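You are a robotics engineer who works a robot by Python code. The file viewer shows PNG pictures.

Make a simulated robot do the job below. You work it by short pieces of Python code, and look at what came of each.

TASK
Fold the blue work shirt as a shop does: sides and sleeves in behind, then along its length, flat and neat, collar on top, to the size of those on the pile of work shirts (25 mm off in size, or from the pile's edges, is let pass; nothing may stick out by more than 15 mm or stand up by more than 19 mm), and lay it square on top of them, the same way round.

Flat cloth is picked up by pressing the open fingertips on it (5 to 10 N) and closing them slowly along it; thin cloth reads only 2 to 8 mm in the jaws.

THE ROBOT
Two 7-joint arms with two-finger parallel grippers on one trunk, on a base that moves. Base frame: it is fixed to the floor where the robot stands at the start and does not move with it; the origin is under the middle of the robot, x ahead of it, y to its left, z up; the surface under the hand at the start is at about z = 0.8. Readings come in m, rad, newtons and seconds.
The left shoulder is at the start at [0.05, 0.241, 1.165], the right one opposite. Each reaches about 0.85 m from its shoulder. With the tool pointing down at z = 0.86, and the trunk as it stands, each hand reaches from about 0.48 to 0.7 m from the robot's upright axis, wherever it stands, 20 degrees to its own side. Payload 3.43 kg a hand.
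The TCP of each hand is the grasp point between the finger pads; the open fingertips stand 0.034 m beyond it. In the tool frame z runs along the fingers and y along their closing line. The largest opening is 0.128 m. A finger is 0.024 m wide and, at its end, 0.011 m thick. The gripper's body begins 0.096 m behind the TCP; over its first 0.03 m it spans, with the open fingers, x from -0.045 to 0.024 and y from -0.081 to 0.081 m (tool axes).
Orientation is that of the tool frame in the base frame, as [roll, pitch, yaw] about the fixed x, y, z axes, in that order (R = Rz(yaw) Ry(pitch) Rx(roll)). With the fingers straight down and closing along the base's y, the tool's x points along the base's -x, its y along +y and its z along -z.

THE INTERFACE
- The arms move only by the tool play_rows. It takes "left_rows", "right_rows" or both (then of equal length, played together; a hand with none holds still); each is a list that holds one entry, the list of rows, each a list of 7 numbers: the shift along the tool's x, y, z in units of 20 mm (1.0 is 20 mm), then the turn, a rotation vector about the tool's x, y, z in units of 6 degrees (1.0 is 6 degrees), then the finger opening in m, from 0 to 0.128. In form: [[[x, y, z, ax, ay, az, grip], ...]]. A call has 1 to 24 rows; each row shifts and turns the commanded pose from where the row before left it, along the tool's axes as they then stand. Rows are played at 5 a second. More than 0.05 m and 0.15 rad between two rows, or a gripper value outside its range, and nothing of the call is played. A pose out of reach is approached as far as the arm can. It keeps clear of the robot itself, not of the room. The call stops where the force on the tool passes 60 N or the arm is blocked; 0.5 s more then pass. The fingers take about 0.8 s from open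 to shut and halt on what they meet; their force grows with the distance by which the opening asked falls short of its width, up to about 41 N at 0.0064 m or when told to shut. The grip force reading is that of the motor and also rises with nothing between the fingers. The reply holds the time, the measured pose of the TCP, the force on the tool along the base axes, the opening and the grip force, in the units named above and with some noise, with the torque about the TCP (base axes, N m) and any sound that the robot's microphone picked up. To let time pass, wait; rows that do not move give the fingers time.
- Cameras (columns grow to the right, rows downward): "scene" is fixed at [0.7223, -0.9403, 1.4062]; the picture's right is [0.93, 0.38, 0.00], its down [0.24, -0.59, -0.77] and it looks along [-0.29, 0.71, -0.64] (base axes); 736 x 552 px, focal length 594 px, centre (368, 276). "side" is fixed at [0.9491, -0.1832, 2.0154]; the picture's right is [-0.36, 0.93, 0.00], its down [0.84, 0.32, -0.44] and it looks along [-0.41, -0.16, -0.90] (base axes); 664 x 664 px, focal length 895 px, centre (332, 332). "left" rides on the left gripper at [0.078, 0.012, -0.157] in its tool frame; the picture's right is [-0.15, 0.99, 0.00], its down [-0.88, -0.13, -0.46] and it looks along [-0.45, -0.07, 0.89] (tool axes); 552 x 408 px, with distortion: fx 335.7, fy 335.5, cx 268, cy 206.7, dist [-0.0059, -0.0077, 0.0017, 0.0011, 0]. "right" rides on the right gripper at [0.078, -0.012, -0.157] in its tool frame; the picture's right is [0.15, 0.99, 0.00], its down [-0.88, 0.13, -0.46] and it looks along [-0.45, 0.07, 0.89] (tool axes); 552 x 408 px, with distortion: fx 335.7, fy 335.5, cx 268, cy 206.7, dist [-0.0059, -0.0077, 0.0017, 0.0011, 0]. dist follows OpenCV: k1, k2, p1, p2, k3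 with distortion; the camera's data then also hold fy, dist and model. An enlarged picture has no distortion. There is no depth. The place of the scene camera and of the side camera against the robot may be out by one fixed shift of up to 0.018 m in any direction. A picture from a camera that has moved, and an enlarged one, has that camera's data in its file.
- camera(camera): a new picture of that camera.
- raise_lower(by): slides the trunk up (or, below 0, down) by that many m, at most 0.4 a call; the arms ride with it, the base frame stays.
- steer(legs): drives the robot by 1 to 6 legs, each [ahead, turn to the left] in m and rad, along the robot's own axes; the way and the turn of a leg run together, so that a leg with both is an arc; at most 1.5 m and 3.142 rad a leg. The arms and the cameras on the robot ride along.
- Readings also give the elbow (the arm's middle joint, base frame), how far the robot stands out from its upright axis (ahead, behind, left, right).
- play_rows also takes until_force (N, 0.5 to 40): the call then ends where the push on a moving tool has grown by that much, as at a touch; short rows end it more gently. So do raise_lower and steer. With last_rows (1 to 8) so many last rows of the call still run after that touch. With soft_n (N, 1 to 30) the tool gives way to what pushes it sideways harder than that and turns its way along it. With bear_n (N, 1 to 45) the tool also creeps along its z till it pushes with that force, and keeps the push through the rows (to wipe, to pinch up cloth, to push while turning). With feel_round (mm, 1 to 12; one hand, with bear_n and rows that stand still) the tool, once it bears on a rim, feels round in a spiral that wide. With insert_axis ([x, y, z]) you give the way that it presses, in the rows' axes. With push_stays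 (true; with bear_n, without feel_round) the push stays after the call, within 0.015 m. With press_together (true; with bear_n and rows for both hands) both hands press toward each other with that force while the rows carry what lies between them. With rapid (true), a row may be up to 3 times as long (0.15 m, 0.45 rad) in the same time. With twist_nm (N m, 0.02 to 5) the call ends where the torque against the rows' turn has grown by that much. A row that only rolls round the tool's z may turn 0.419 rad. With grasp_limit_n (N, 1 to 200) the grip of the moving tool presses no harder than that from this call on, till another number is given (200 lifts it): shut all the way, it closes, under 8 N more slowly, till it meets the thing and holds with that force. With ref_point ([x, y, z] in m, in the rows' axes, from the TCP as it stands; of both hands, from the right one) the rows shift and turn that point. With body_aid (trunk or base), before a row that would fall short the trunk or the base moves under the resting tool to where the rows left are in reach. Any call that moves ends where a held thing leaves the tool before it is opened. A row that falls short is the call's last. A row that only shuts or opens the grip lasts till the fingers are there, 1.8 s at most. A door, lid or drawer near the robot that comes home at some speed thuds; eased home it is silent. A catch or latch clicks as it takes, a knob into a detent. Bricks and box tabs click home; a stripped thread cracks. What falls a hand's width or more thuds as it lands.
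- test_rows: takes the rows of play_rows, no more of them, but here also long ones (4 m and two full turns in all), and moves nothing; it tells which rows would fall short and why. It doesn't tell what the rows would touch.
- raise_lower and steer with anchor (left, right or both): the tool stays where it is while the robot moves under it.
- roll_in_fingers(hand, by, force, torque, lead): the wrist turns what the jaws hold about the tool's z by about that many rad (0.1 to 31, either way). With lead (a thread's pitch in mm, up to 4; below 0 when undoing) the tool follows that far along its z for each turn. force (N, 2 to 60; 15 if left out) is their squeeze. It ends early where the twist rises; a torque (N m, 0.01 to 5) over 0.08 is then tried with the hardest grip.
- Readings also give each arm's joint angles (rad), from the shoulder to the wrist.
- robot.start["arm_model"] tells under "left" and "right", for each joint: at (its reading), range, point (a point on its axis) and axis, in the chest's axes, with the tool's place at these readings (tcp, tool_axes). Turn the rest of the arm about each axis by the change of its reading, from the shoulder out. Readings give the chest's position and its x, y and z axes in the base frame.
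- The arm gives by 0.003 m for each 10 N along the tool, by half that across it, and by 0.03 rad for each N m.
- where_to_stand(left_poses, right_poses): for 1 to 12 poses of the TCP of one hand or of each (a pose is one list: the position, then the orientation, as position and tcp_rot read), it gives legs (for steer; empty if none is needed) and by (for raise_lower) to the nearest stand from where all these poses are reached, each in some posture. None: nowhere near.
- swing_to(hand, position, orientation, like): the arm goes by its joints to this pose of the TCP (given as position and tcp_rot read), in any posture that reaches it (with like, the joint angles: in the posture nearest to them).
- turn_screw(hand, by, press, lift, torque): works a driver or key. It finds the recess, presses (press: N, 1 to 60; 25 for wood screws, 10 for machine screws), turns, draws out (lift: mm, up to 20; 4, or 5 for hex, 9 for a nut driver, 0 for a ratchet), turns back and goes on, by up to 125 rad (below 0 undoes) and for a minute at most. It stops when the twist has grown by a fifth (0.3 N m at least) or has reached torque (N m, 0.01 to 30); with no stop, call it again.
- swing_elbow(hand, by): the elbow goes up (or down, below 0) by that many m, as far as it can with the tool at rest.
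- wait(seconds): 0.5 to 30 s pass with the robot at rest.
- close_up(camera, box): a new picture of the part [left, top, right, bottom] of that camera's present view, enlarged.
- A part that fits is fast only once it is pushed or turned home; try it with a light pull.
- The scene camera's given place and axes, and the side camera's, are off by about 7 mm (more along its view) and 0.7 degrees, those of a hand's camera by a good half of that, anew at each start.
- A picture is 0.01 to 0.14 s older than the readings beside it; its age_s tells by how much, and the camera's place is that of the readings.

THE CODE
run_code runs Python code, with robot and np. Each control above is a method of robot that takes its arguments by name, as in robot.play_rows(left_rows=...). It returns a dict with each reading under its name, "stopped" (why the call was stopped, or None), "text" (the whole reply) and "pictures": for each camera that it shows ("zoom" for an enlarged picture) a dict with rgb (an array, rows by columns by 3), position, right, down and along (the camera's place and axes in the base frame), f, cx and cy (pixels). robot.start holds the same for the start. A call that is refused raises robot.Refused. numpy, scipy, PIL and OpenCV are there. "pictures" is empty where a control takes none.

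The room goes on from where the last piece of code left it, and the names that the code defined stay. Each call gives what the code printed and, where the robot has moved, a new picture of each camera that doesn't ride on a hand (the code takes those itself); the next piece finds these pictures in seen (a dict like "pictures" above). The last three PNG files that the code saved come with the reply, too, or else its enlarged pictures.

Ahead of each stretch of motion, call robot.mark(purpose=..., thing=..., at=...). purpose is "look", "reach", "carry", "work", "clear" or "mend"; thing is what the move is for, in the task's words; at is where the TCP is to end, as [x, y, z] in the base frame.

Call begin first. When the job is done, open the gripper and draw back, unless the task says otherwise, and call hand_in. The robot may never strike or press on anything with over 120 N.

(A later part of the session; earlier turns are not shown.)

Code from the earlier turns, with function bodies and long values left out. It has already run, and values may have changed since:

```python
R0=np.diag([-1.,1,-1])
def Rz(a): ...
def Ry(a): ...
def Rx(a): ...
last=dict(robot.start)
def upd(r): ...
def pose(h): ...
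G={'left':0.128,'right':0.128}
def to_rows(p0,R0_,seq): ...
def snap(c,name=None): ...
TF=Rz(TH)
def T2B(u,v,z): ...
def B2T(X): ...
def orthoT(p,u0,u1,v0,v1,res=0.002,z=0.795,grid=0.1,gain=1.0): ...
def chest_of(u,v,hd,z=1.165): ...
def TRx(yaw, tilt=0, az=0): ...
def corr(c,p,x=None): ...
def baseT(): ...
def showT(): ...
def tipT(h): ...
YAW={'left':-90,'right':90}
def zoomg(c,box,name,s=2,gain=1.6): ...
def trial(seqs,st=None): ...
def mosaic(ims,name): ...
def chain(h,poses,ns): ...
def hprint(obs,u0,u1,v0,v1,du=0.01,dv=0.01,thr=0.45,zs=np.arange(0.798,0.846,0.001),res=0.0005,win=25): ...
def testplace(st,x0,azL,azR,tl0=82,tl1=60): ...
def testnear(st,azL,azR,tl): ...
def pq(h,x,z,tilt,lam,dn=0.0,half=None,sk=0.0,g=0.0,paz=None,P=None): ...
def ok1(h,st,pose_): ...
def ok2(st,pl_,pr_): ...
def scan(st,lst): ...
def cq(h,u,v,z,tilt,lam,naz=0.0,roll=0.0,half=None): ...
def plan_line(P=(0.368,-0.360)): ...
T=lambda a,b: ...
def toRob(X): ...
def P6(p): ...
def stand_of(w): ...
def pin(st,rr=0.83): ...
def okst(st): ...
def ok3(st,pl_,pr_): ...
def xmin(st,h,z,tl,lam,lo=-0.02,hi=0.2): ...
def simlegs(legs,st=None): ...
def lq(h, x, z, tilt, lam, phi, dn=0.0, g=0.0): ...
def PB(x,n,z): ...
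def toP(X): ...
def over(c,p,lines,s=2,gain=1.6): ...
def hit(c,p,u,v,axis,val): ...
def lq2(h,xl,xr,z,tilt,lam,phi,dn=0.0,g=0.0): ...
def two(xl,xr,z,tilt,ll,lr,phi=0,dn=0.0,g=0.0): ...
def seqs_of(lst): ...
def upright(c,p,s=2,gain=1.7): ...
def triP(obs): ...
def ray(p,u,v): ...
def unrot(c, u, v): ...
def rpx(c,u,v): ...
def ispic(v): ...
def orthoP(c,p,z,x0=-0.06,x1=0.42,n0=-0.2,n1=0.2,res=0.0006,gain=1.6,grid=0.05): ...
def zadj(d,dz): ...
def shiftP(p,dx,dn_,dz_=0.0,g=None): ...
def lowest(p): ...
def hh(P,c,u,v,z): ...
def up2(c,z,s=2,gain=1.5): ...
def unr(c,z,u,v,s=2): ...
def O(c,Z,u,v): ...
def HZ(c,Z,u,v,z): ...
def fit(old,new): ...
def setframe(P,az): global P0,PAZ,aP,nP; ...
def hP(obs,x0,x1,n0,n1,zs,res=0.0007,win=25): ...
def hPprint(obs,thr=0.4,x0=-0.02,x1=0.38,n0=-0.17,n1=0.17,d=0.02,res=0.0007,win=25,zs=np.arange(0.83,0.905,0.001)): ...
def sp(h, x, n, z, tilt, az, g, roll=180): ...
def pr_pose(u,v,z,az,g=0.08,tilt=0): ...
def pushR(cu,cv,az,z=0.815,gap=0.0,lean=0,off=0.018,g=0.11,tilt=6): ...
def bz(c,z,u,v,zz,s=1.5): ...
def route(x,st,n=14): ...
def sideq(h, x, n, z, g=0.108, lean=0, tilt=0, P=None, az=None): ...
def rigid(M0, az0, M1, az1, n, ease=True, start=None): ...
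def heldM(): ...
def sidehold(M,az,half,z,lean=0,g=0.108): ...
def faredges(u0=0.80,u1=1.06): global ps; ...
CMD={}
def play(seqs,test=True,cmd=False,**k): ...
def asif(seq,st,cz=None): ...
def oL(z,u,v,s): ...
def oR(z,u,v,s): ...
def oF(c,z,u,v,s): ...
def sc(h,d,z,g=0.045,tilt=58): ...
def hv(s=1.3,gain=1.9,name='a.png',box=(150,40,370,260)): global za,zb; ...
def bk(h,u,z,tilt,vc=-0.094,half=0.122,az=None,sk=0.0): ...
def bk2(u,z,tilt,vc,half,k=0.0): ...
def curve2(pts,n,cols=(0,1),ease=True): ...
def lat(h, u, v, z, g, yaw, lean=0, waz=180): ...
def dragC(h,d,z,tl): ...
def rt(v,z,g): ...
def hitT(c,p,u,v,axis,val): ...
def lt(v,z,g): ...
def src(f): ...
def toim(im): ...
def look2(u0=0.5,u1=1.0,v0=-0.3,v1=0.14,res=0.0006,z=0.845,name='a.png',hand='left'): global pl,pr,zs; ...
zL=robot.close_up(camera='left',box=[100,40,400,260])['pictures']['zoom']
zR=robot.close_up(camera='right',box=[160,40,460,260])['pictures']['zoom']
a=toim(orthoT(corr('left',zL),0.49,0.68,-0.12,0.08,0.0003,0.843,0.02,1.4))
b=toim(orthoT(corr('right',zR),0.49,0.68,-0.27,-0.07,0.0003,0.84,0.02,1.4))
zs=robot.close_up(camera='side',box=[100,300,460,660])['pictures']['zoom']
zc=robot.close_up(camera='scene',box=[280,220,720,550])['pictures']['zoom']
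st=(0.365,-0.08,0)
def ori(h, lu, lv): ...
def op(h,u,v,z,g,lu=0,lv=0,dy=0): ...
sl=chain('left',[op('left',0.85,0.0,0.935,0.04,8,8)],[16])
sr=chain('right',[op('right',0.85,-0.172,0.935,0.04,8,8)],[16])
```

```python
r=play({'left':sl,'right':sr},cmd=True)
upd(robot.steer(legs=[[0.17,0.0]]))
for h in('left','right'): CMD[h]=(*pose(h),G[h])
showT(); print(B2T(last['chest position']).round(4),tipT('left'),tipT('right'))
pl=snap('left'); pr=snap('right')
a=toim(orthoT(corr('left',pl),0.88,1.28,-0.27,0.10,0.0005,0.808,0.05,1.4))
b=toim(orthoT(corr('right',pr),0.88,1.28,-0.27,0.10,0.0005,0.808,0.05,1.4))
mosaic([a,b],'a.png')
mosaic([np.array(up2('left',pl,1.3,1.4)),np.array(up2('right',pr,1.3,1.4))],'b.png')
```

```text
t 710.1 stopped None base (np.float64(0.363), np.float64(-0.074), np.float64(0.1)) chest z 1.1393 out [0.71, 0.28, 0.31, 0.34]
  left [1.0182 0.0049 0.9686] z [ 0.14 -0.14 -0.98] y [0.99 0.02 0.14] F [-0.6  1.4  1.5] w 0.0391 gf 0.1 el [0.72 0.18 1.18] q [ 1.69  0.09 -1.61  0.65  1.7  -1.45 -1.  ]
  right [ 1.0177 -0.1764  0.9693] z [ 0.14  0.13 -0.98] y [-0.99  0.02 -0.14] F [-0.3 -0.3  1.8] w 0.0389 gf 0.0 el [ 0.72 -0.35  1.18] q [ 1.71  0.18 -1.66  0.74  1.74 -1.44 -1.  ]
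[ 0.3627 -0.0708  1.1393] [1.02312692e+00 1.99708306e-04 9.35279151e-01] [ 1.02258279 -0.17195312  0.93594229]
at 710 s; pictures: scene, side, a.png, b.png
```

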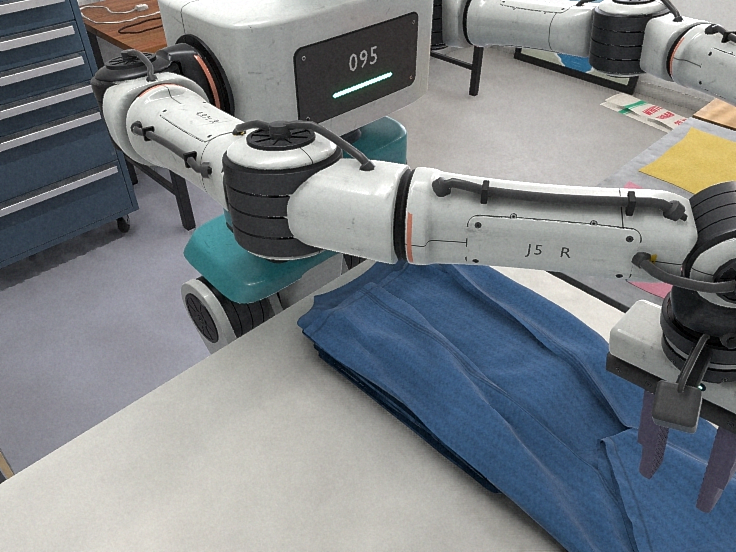

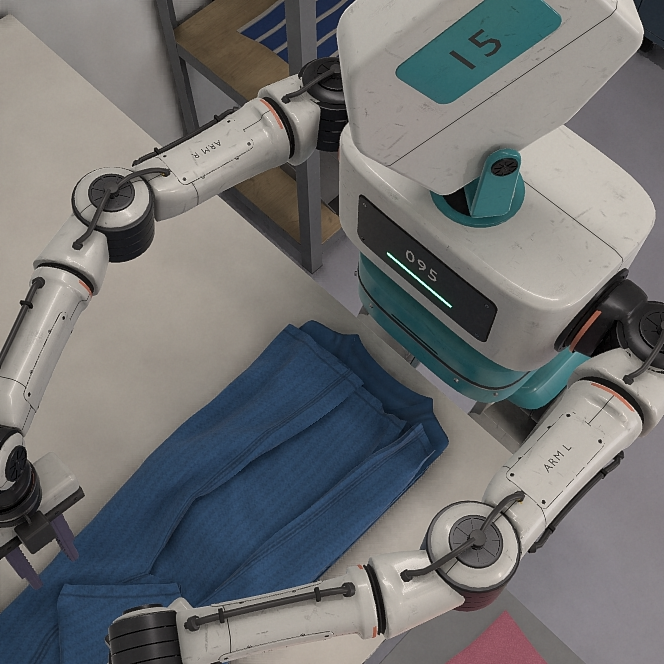

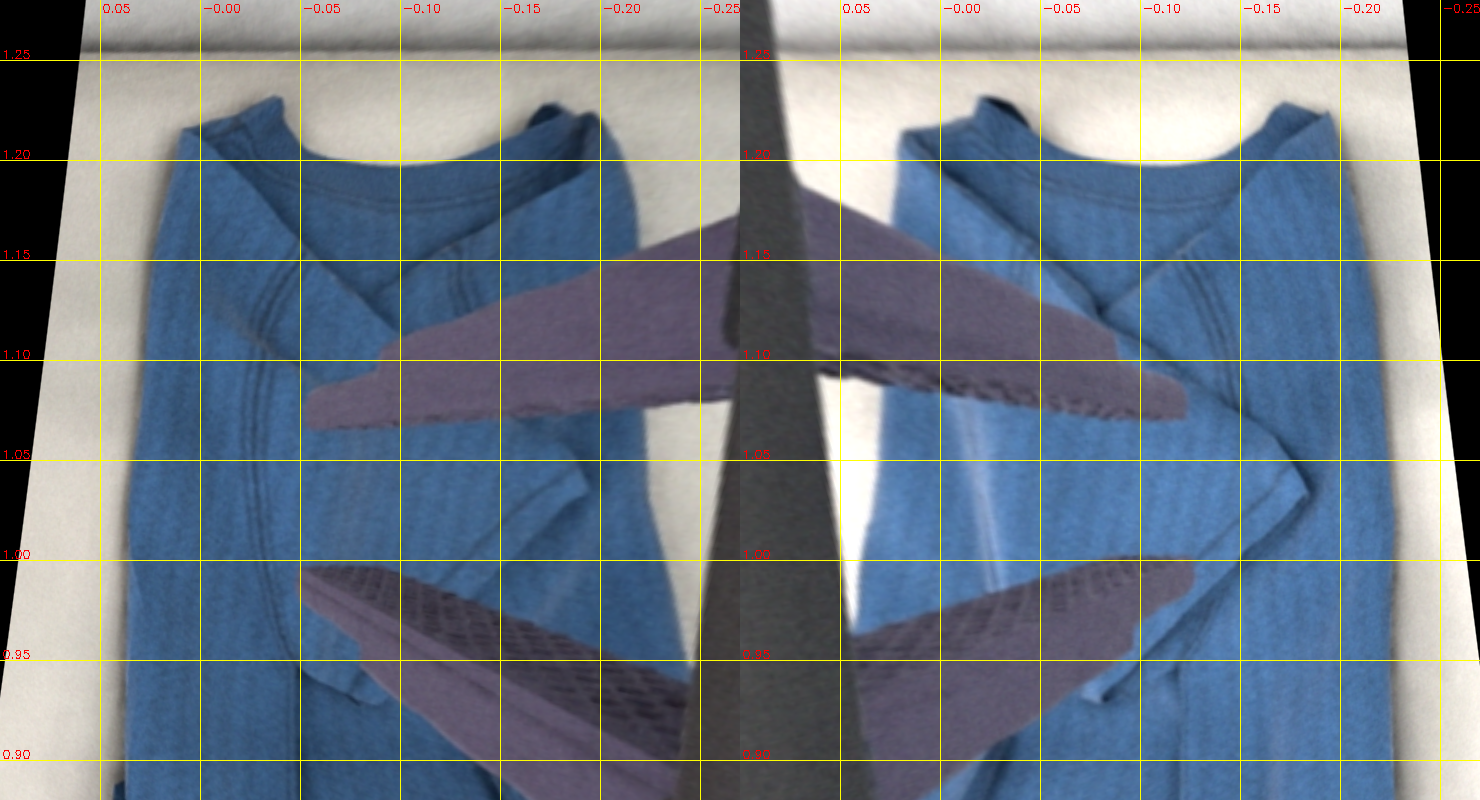

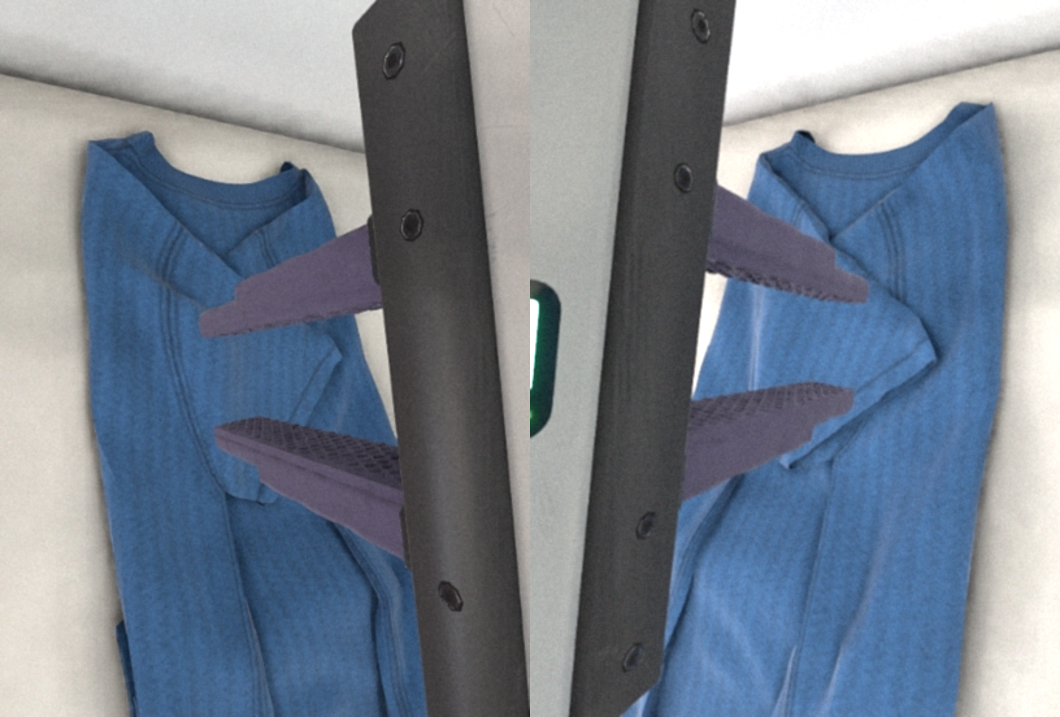

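```python
robot.mark(purpose='reach',thing='top half of the blue work shirt',at=T2B(1.017,-0.02,0.842).tolist())
sl=chain('left',[op('left',1.018,-0.022,0.85,0.055,5,9),op('left',1.018,-0.024,0.809,0.055,4,9)],[5,5])
sr=chain('right',[op('right',1.018,-0.162,0.85,0.055,5,9),op('right',1.018,-0.160,0.809,0.055,4,9)],[5,5])
print(trial({'left':sl,'right':sr}))
r=play({'left':sl,'right':sr},cmd=True)
showT(); print(tipT('left'),tipT('right'))
hv(1.3,1.5,box=(120,20,400,300))
```

```text
every row is in reach
t 713.0 stopped None base (np.float64(0.363), np.float64(-0.074), np.float64(0.1)) chest z 1.1393 out [0.71, 0.28, 0.3, 0.31]
  left [ 1.0156 -0.0184  0.8429] z [ 0.06 -0.15 -0.99] y [1.   0.01 0.06] F [-4.   1.3  1.3] w 0.0551 gf 0.1 el [0.72 0.11 1.11] q [ 1.46 -0.14 -1.57  0.24  1.66 -1.35 -1.21]
  right [ 1.0158 -0.1657  0.8429] z [ 0.07  0.15 -0.99] y [-1.    0.01 -0.07] F [0.  0.2 1.8] w 0.0547 gf 0.1 el [ 0.72 -0.32  1.11] q [ 1.48  0.08 -1.63  0.53  1.69 -1.32 -1.13]
[ 1.01771916 -0.02365193  0.80937339] [ 1.01830165 -0.16042495  0.80939853]
at 713 s; pictures: scene, side, a.png
```

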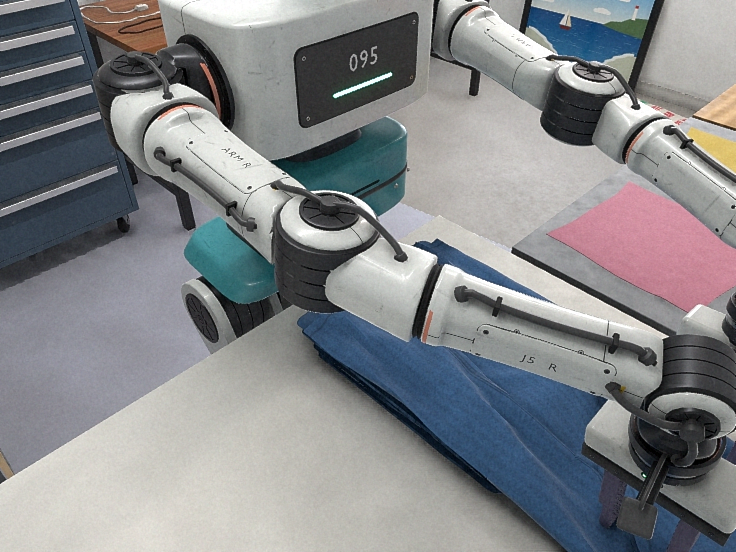

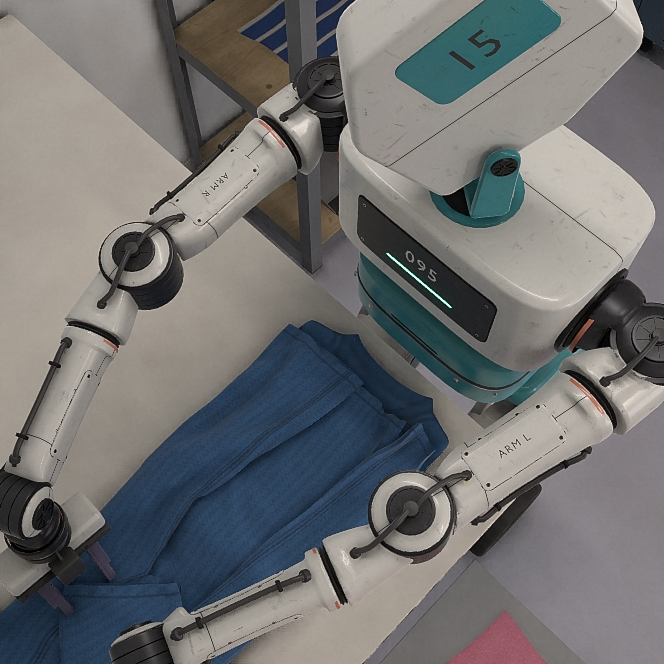

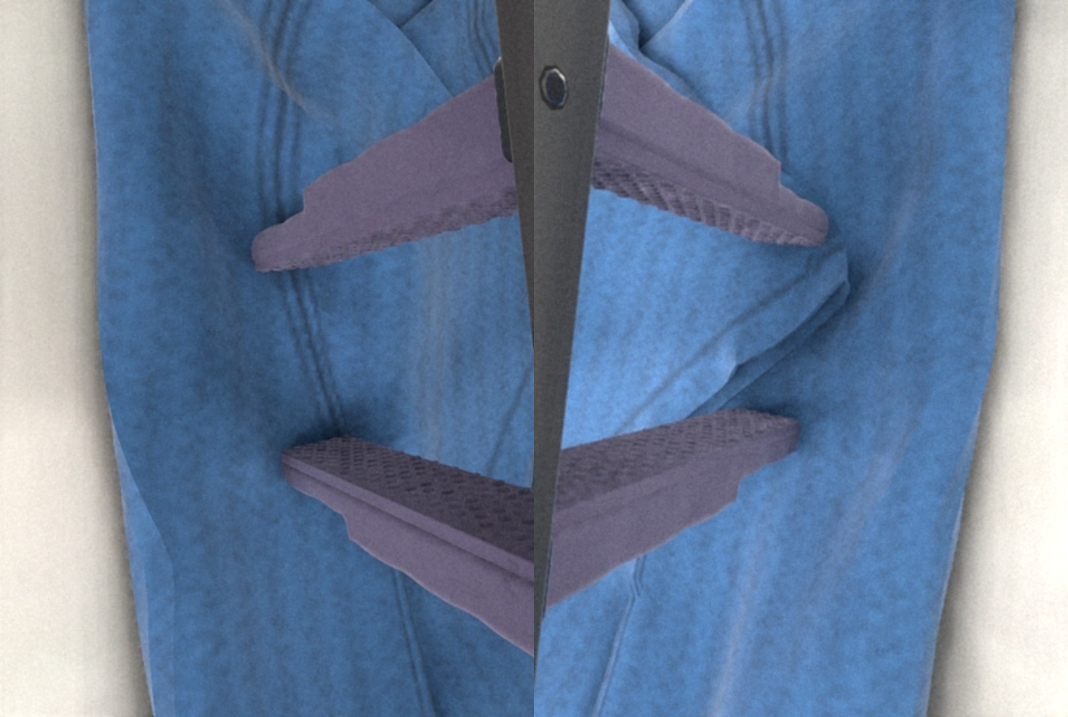

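```python
sl=chain('left',[op('left',1.017,-0.024,0.805,0.055,4,9)]*2,[2,2])
sr=chain('right',[op('right',1.017,-0.160,0.805,0.055,4,9)]*2,[2,2])
r=play({'left':sl,'right':sr},cmd=True)
showT(); print(tipT('left'),tipT('right'))
hv(1.3,1.5,box=(120,20,400,300))
```

```text
t 714.0 stopped None base (np.float64(0.363), np.float64(-0.074), np.float64(0.1)) chest z 1.1394 out [0.71, 0.28, 0.3, 0.31]
  left [ 1.0152 -0.0183  0.8415] z [ 0.06 -0.16 -0.99] y [1.   0.01 0.06] F [-2.1  0.6  6.6] w 0.0549 gf 0.0 el [0.72 0.11 1.11] q [ 1.46 -0.14 -1.57  0.23  1.66 -1.35 -1.22]
  right [ 1.015  -0.1654  0.8416] z [ 0.07  0.15 -0.99] y [-1.    0.01 -0.07] F [ 2.  -0.2  6.7] w 0.0545 gf 0.0 el [ 0.72 -0.32  1.11] q [ 1.47  0.08 -1.63  0.53  1.69 -1.32 -1.13]
[ 1.01740155 -0.02356185  0.8079882 ] [ 1.01755015 -0.16021222  0.80809853]
at 714 s; pictures: scene, side, a.png
```

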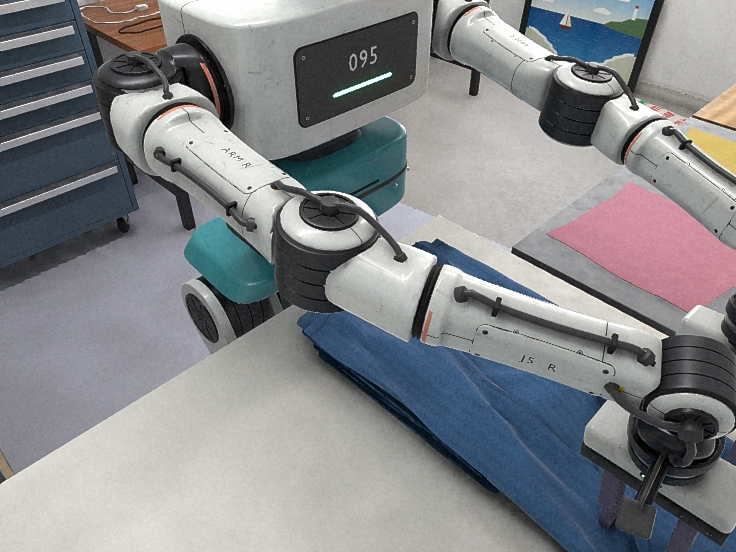

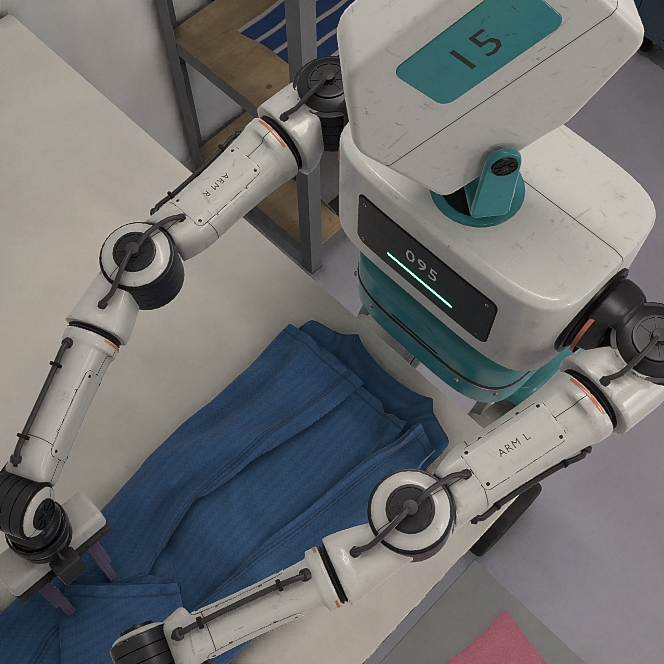

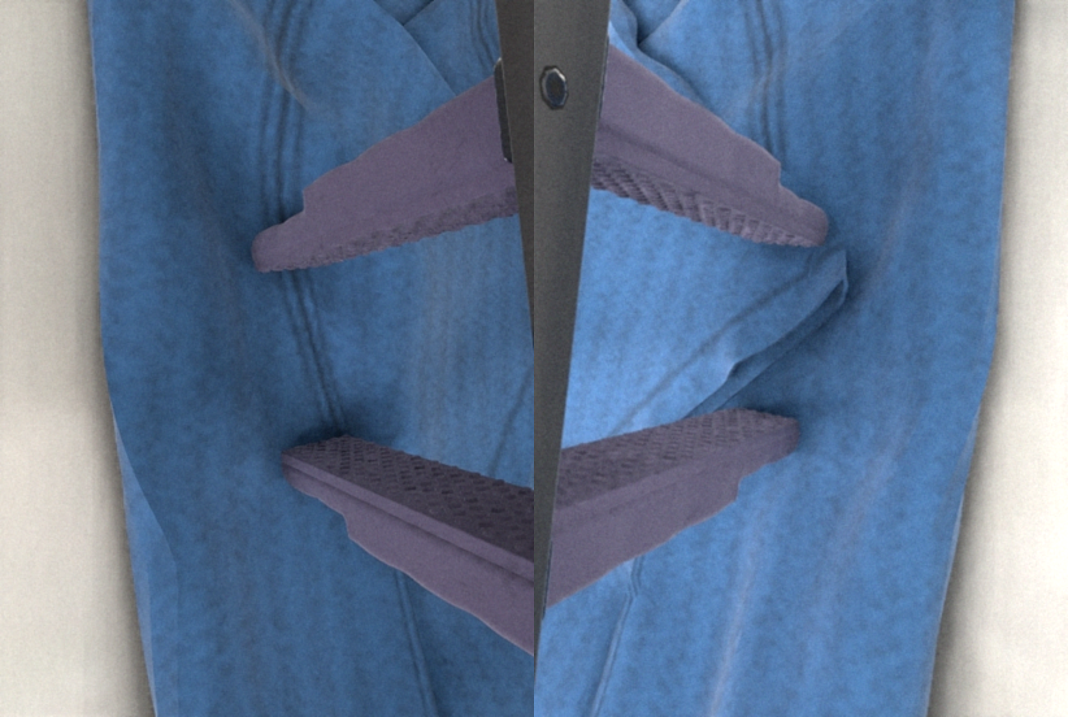

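```python
robot.mark(purpose='work',thing='top half of the blue work shirt (fold along its length)',at=T2B(0.81,-0.02,0.92).tolist())
sl=chain('left',[op('left',1.016,-0.024,0.8045,0.02,4,9)],[7])
sr=chain('right',[op('right',1.016,-0.160,0.8045,0.02,4,9)],[7])
r=play({'left':sl,'right':sr},cmd=True)
showT(); print(tipT('left'),tipT('right'))
hv(1.3,1.5,box=(120,20,400,300))
```

```text
t 722.0 stopped None base (np.float64(0.363), np.float64(-0.074), np.float64(0.1)) chest z 1.1393 out [0.71, 0.28, 0.3, 0.31]
  left [ 1.0131 -0.0191  0.8405] z [ 0.07 -0.15 -0.99] y [1.   0.01 0.07] F [-4.8  3.7  4.9] w 0.0184 gf 1.8 el [0.72 0.12 1.11] q [ 1.46 -0.1  -1.57  0.32  1.64 -1.35 -1.16]
  right [ 1.0136 -0.1657  0.8405] z [ 0.06  0.16 -0.99] y [-1.    0.01 -0.06] F [-0.9  1.9  6.1] w 0.0189 gf 2.1 el [ 0.72 -0.32  1.11] q [ 1.47  0.08 -1.62  0.52  1.68 -1.33 -1.13]
[ 1.01544223 -0.02413399  0.80695855] [ 1.01580855 -0.16034804  0.8069882 ]
at 722 s; pictures: scene, side, a.png
```

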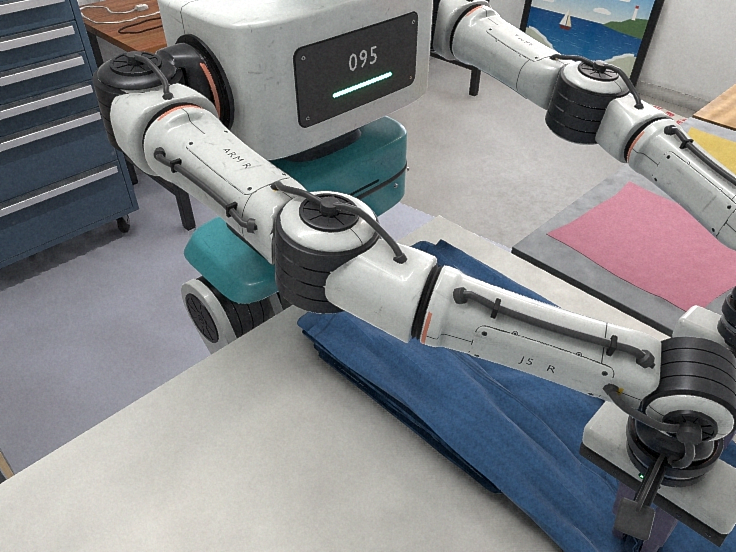

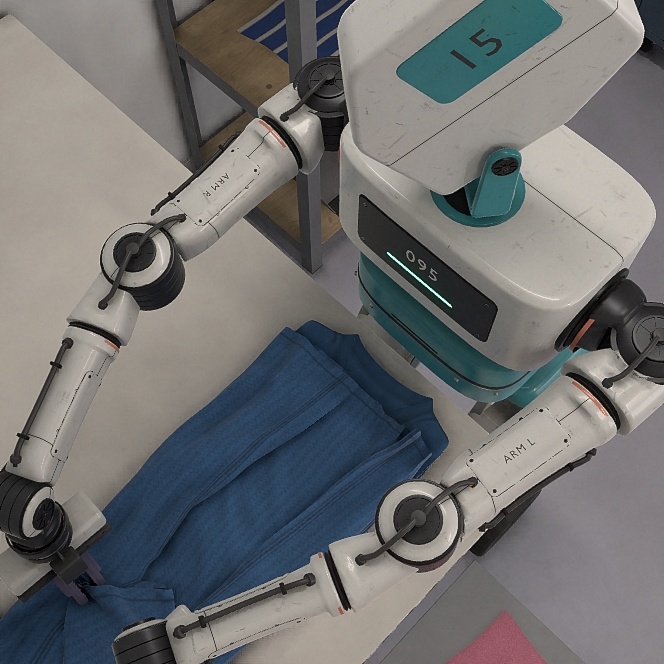

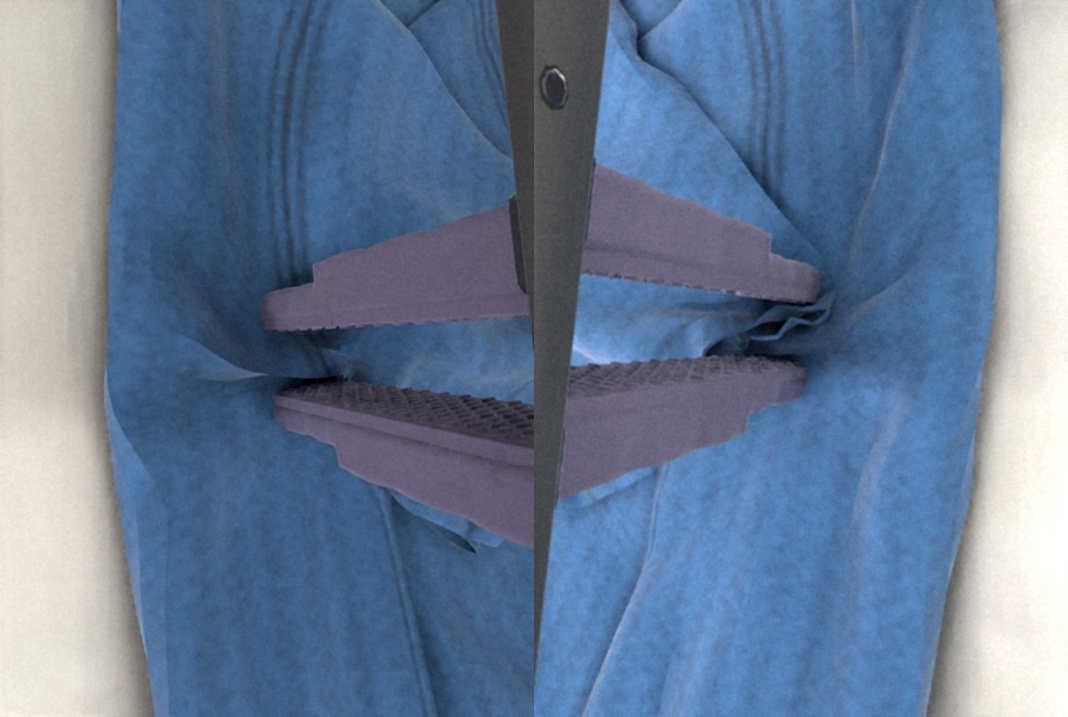

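```python
sl=[op('left',1.015,-0.024,0.805,0.0,4,9)]*3
sr=[op('right',1.015,-0.160,0.805,0.0,4,9)]*3
r=play({'left':sl,'right':sr},cmd=True,grasp_limit_n=12)
print(last['left_grip_width'],last['right_grip_width'],last['left_grasp_force'],last['right_grasp_force'])
sl=chain('left',[op('left',0.995,-0.023,0.85,0.0,7,9)],[5])
sr=chain('right',[op('right',0.995,-0.161,0.85,0.0,7,9)],[5])
r=play({'left':sl,'right':sr},cmd=True)
showT(); print(tipT('left'),tipT('right'))
pl=snap('left'); pr=snap('right')
mosaic([np.array(up2('left',pl,1.5,1.4)),np.array(up2('right',pr,1.5,1.4))],'b.png')
```

```text
0.004 0.004 28.4 24.5
t 725.6 stopped None base (np.float64(0.363), np.float64(-0.074), np.float64(0.1)) chest z 1.1366 out [0.68, 0.28, 0.33, 0.37]
  left [ 0.9903 -0.0184  0.8824] z [ 0.12 -0.15 -0.98] y [0.99 0.02 0.11] F [-1.3  2.3 -0.3] w 0.0041 gf 14.3 el [0.72 0.2  1.13] q [ 1.56  0.15 -1.65  0.86  1.66 -1.32 -0.86]
  right [ 0.9916 -0.1664  0.8835] z [ 0.12  0.15 -0.98] y [-0.99  0.02 -0.12] F [0.7 0.1 0.2] w 0.0041 gf 12.7 el [ 0.72 -0.37  1.14] q [ 1.6   0.27 -1.71  0.95  1.71 -1.28 -0.89]
[ 0.99424492 -0.02358705  0.84903048] [ 0.99575406 -0.1611903   0.85015453]
at 726 s; pictures: scene, side, b.png
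```

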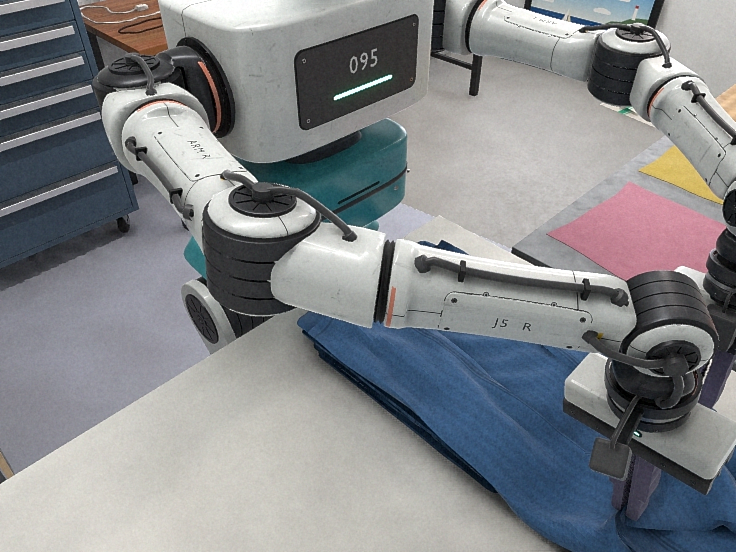

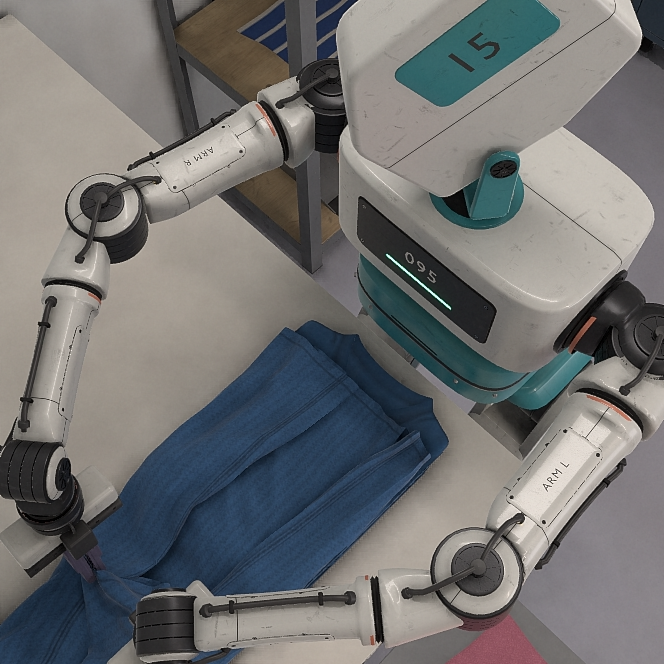

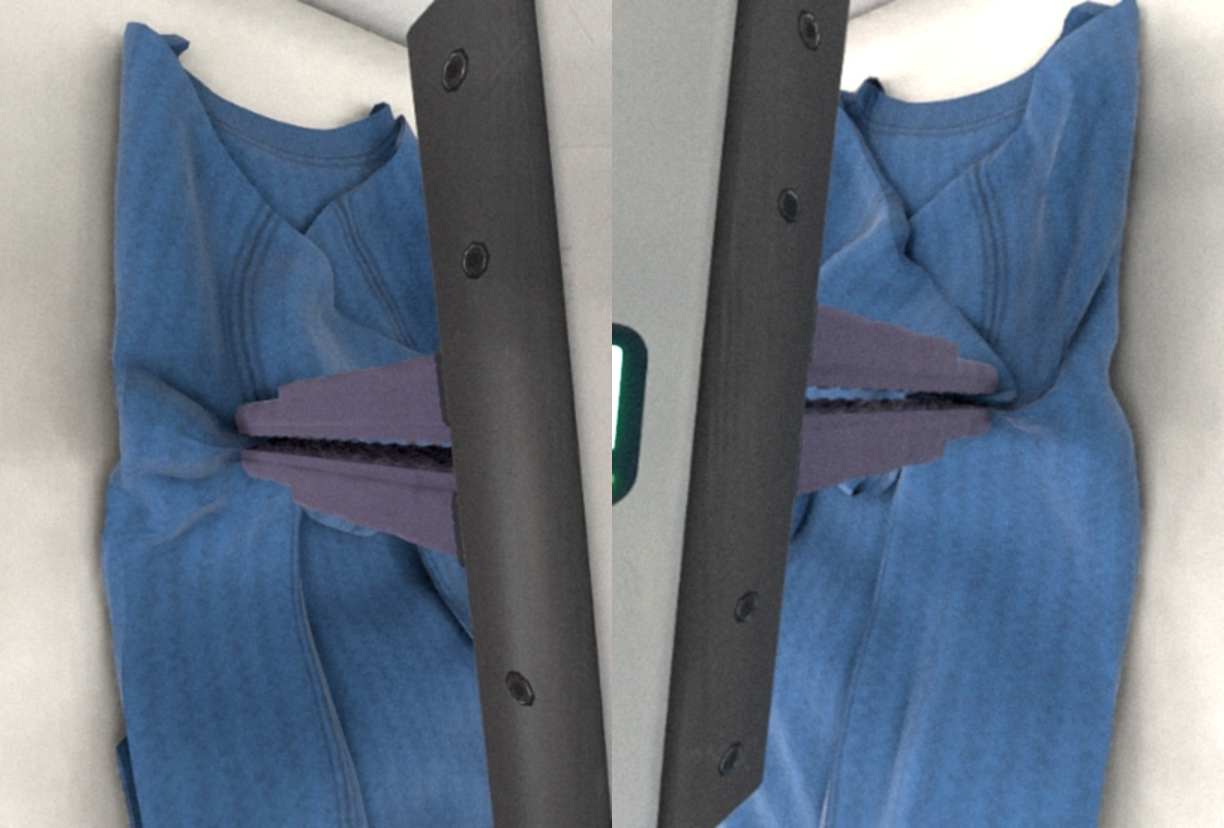

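```python
zc=zoomg('scene',[480,400,736,552],'c.png',1.6,1.9)
zs=zoomg('side',[0,470,260,664],'a.png',1.6,2.2)
a=toim(orthoT(corr('left',pl),0.85,1.25,-0.27,0.10,0.0005,0.808,0.05,1.4))
b=toim(orthoT(corr('right',pr),0.85,1.25,-0.27,0.10,0.0005,0.808,0.05,1.4))
mosaic([a,b],'b.png')
```

```text
at 726 s; pictures: c.png, a.png, b.png
```

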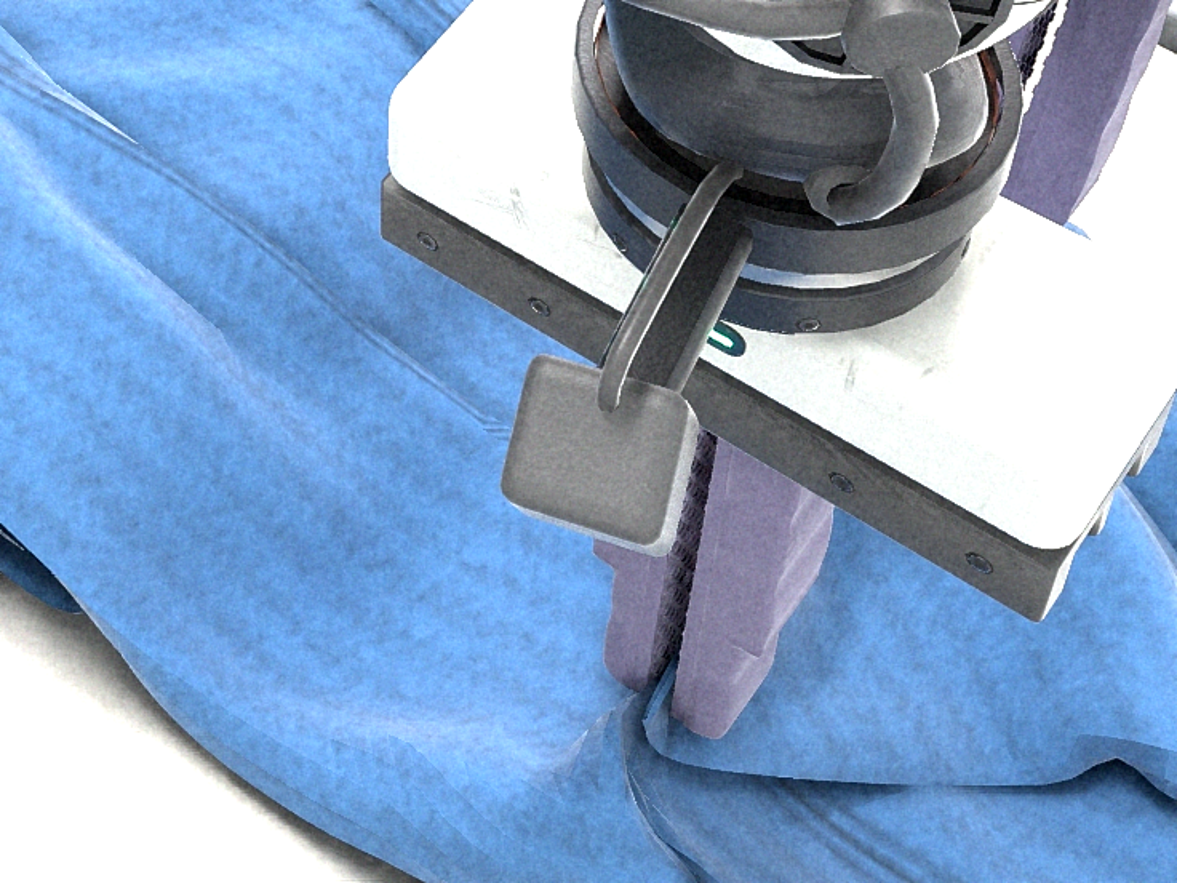

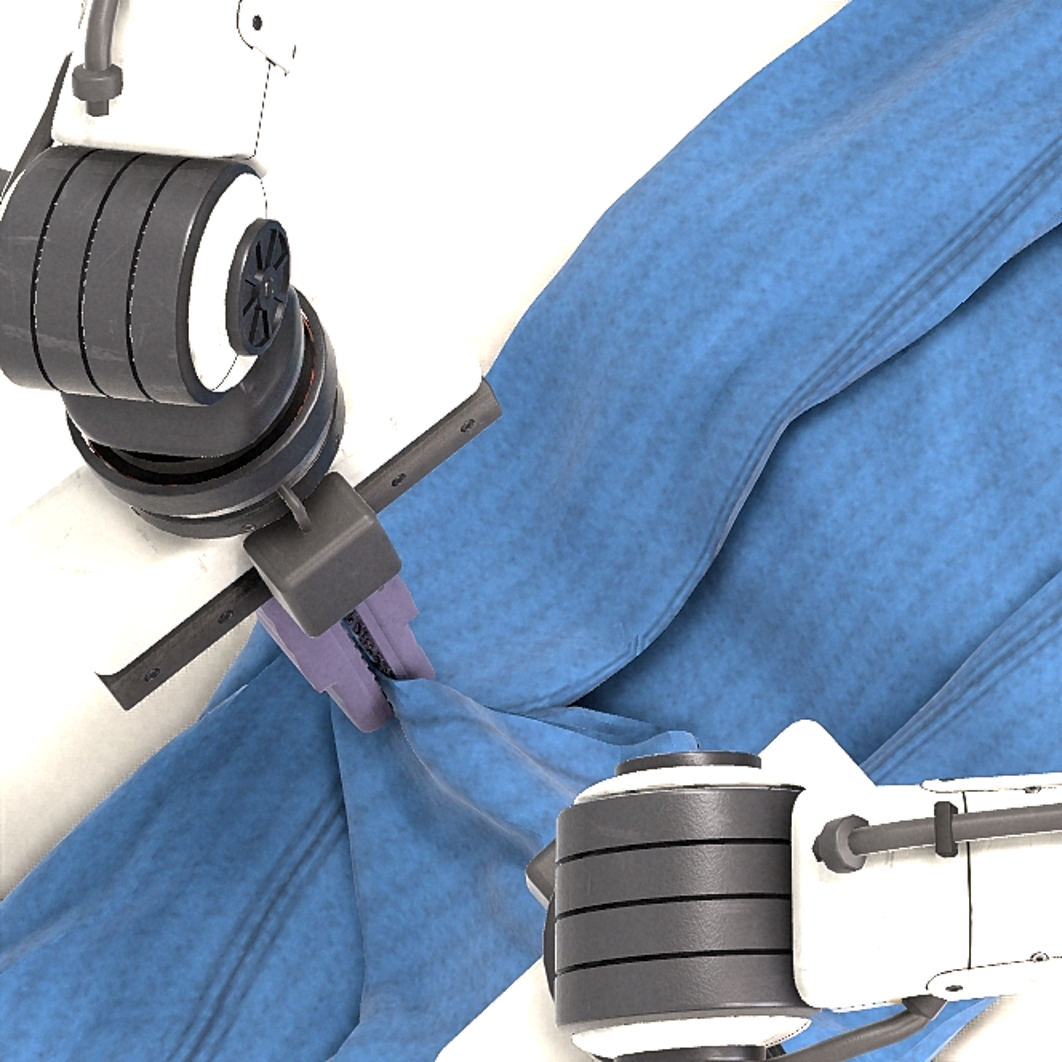

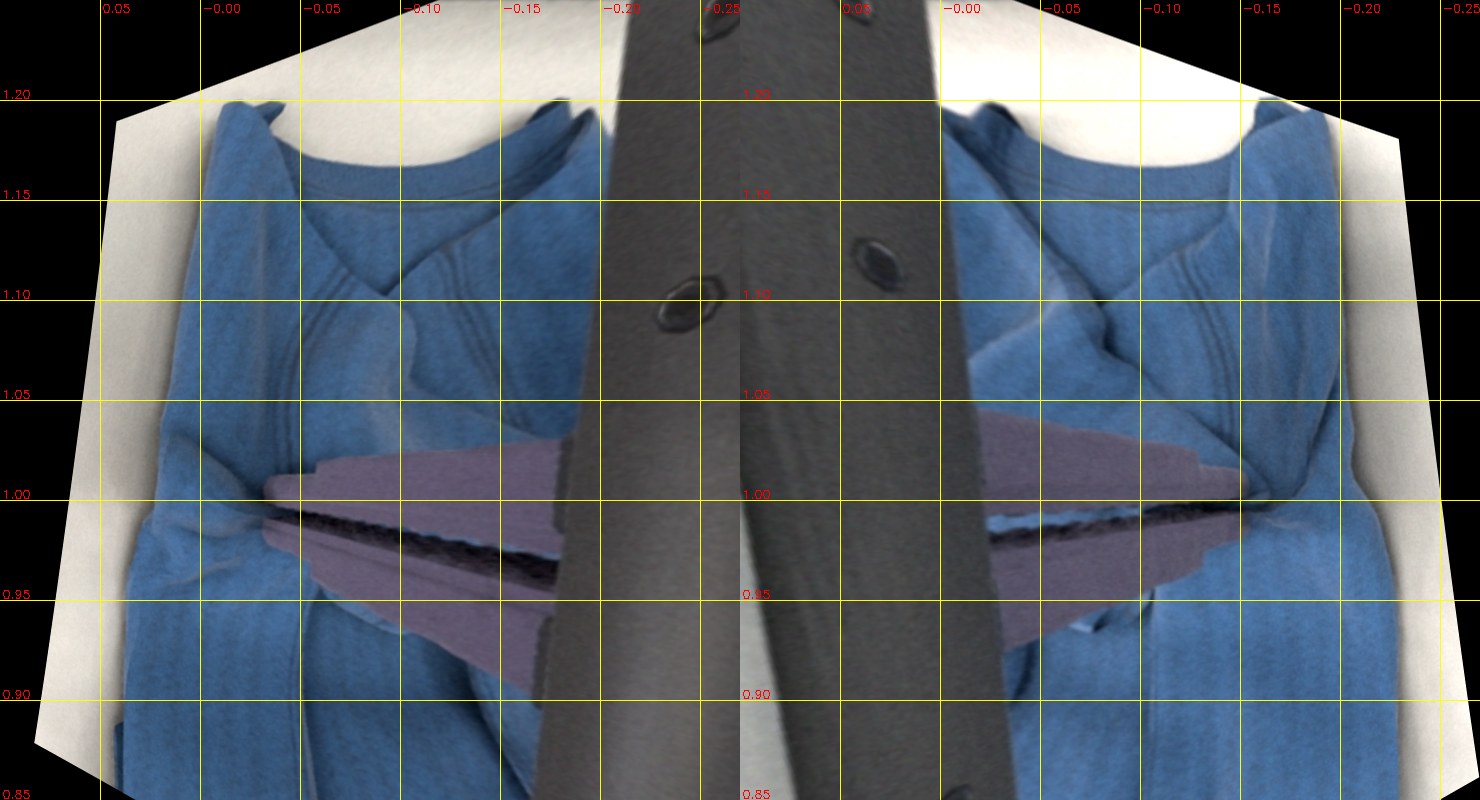

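```python
robot.mark(purpose='mend',thing='top half of the blue work shirt',at=T2B(1.015,-0.02,0.846).tolist())
sl=chain('left',[op('left',1.014,-0.020,0.812,0.0,5,9)],[6])
sr=chain('right',[op('right',1.014,-0.164,0.812,0.0,5,9)],[6])
r=play({'left':sl,'right':sr},cmd=True)
showT(); print(tipT('left'),tipT('right'))
def look3(u0=0.85,u1=1.25,v0=-0.27,v1=0.10,z=0.808,res=0.0005,name='b.png'):
    global pl,pr
    pl=snap('left'); pr=snap('right')
    a=toim(orthoT(corr('left',pl),u0,u1,v0,v1,res,z,0.05,1.4))
    b=toim(orthoT(corr('right',pr),u0,u1,v0,v1,res,z,0.05,1.4))
    mosaic([a,b],name)
look3()
```

```text
t 727.3 stopped None base (np.float64(0.363), np.float64(-0.074), np.float64(0.1)) chest z 1.1367 out [0.7, 0.28, 0.29, 0.33]
  left [ 1.0095 -0.0155  0.8456] z [ 0.09 -0.15 -0.98] y [1.   0.01 0.09] F [-3.7  1.7  0.9] w 0.0041 gf 14.3 el [0.72 0.16 1.11] q [ 1.48  0.02 -1.63  0.56  1.66 -1.31 -1.04]
  right [ 1.0112 -0.1693  0.8463] z [ 0.09  0.16 -0.98] y [-1.    0.02 -0.09] F [-0.1  0.5  4.5] w 0.0041 gf 13.5 el [ 0.72 -0.34  1.12] q [ 1.51  0.15 -1.69  0.68  1.72 -1.29 -1.05]
[ 1.01257438 -0.02073771  0.81214015] [ 1.01433407 -0.16397971  0.81286203]
at 727 s; pictures: scene, side, b.png
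```

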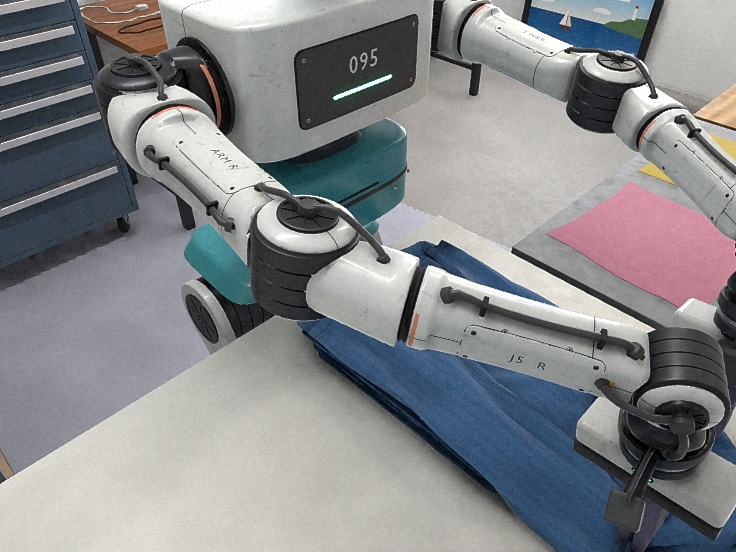

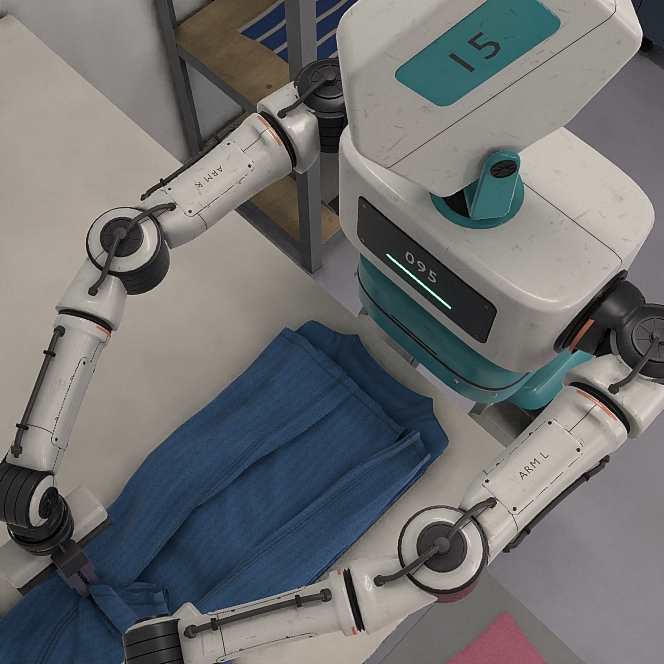

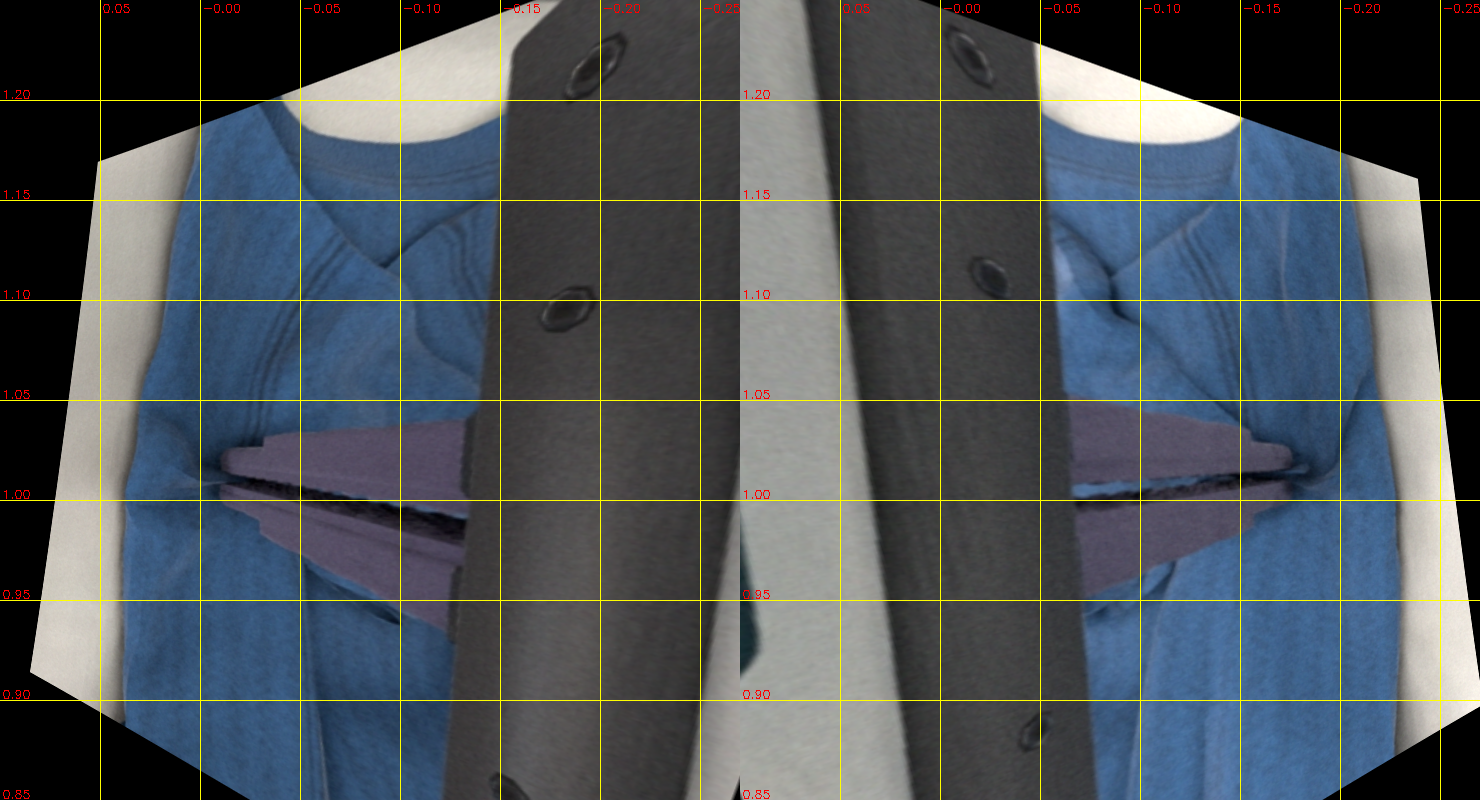

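```python
sl=chain('left',[op('left',1.015,-0.019,0.809,0.02,5,9),op('left',1.016,-0.018,0.810,0.046,5,9),op('left',1.016,-0.018,0.810,0.046,5,9),op('left',1.016,-0.016,0.84,0.046,5,9),op('left',1.015,0.028,0.885,0.046,4,6)],[2,2,1,2,4])
sr=chain('right',[op('right',1.015,-0.165,0.810,0.02,5,9),op('right',1.016,-0.166,0.810,0.046,5,9),op('right',1.016,-0.166,0.810,0.046,5,9),op('right',1.016,-0.168,0.84,0.046,5,9),op('right',1.015,-0.218,0.885,0.046,4,6)],[2,2,1,2,4])
print(trial({'left':sl,'right':sr}))
r=play({'left':sl,'right':sr},cmd=True)
showT(); print(tipT('left'),tipT('right'))
look3()
mosaic([np.array(up2('left',pl,1.5,1.4)),np.array(up2('right',pr,1.5,1.4))],'a.png')
```

```text
every row is in reach
t 739.8 stopped None base (np.float64(0.363), np.float64(-0.074), np.float64(0.1)) chest z 1.1377 out [0.71, 0.28, 0.32, 0.36]
  left [1.0115 0.0309 0.9186] z [ 0.07 -0.11 -0.99] y [1.   0.01 0.07] F [-2.4  1.5 -1.2] w 0.0463 gf 0.0 el [0.72 0.19 1.15] q [ 1.62  0.11 -1.63  0.62  1.7  -1.46 -1.06]
  right [ 1.0134 -0.2216  0.9187] z [ 0.07  0.11 -0.99] y [-1.    0.01 -0.07] F [ 1.  -0.2  0.7] w 0.0463 gf 0.0 el [ 0.72 -0.36  1.15] q [ 1.62  0.23 -1.64  0.7   1.71 -1.46 -1.1 ]
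[1.01392784 0.02722852 0.88488468] [ 1.01587427 -0.21797529  0.88497744]
at 740 s; pictures: scene, side, b.png, a.png
```

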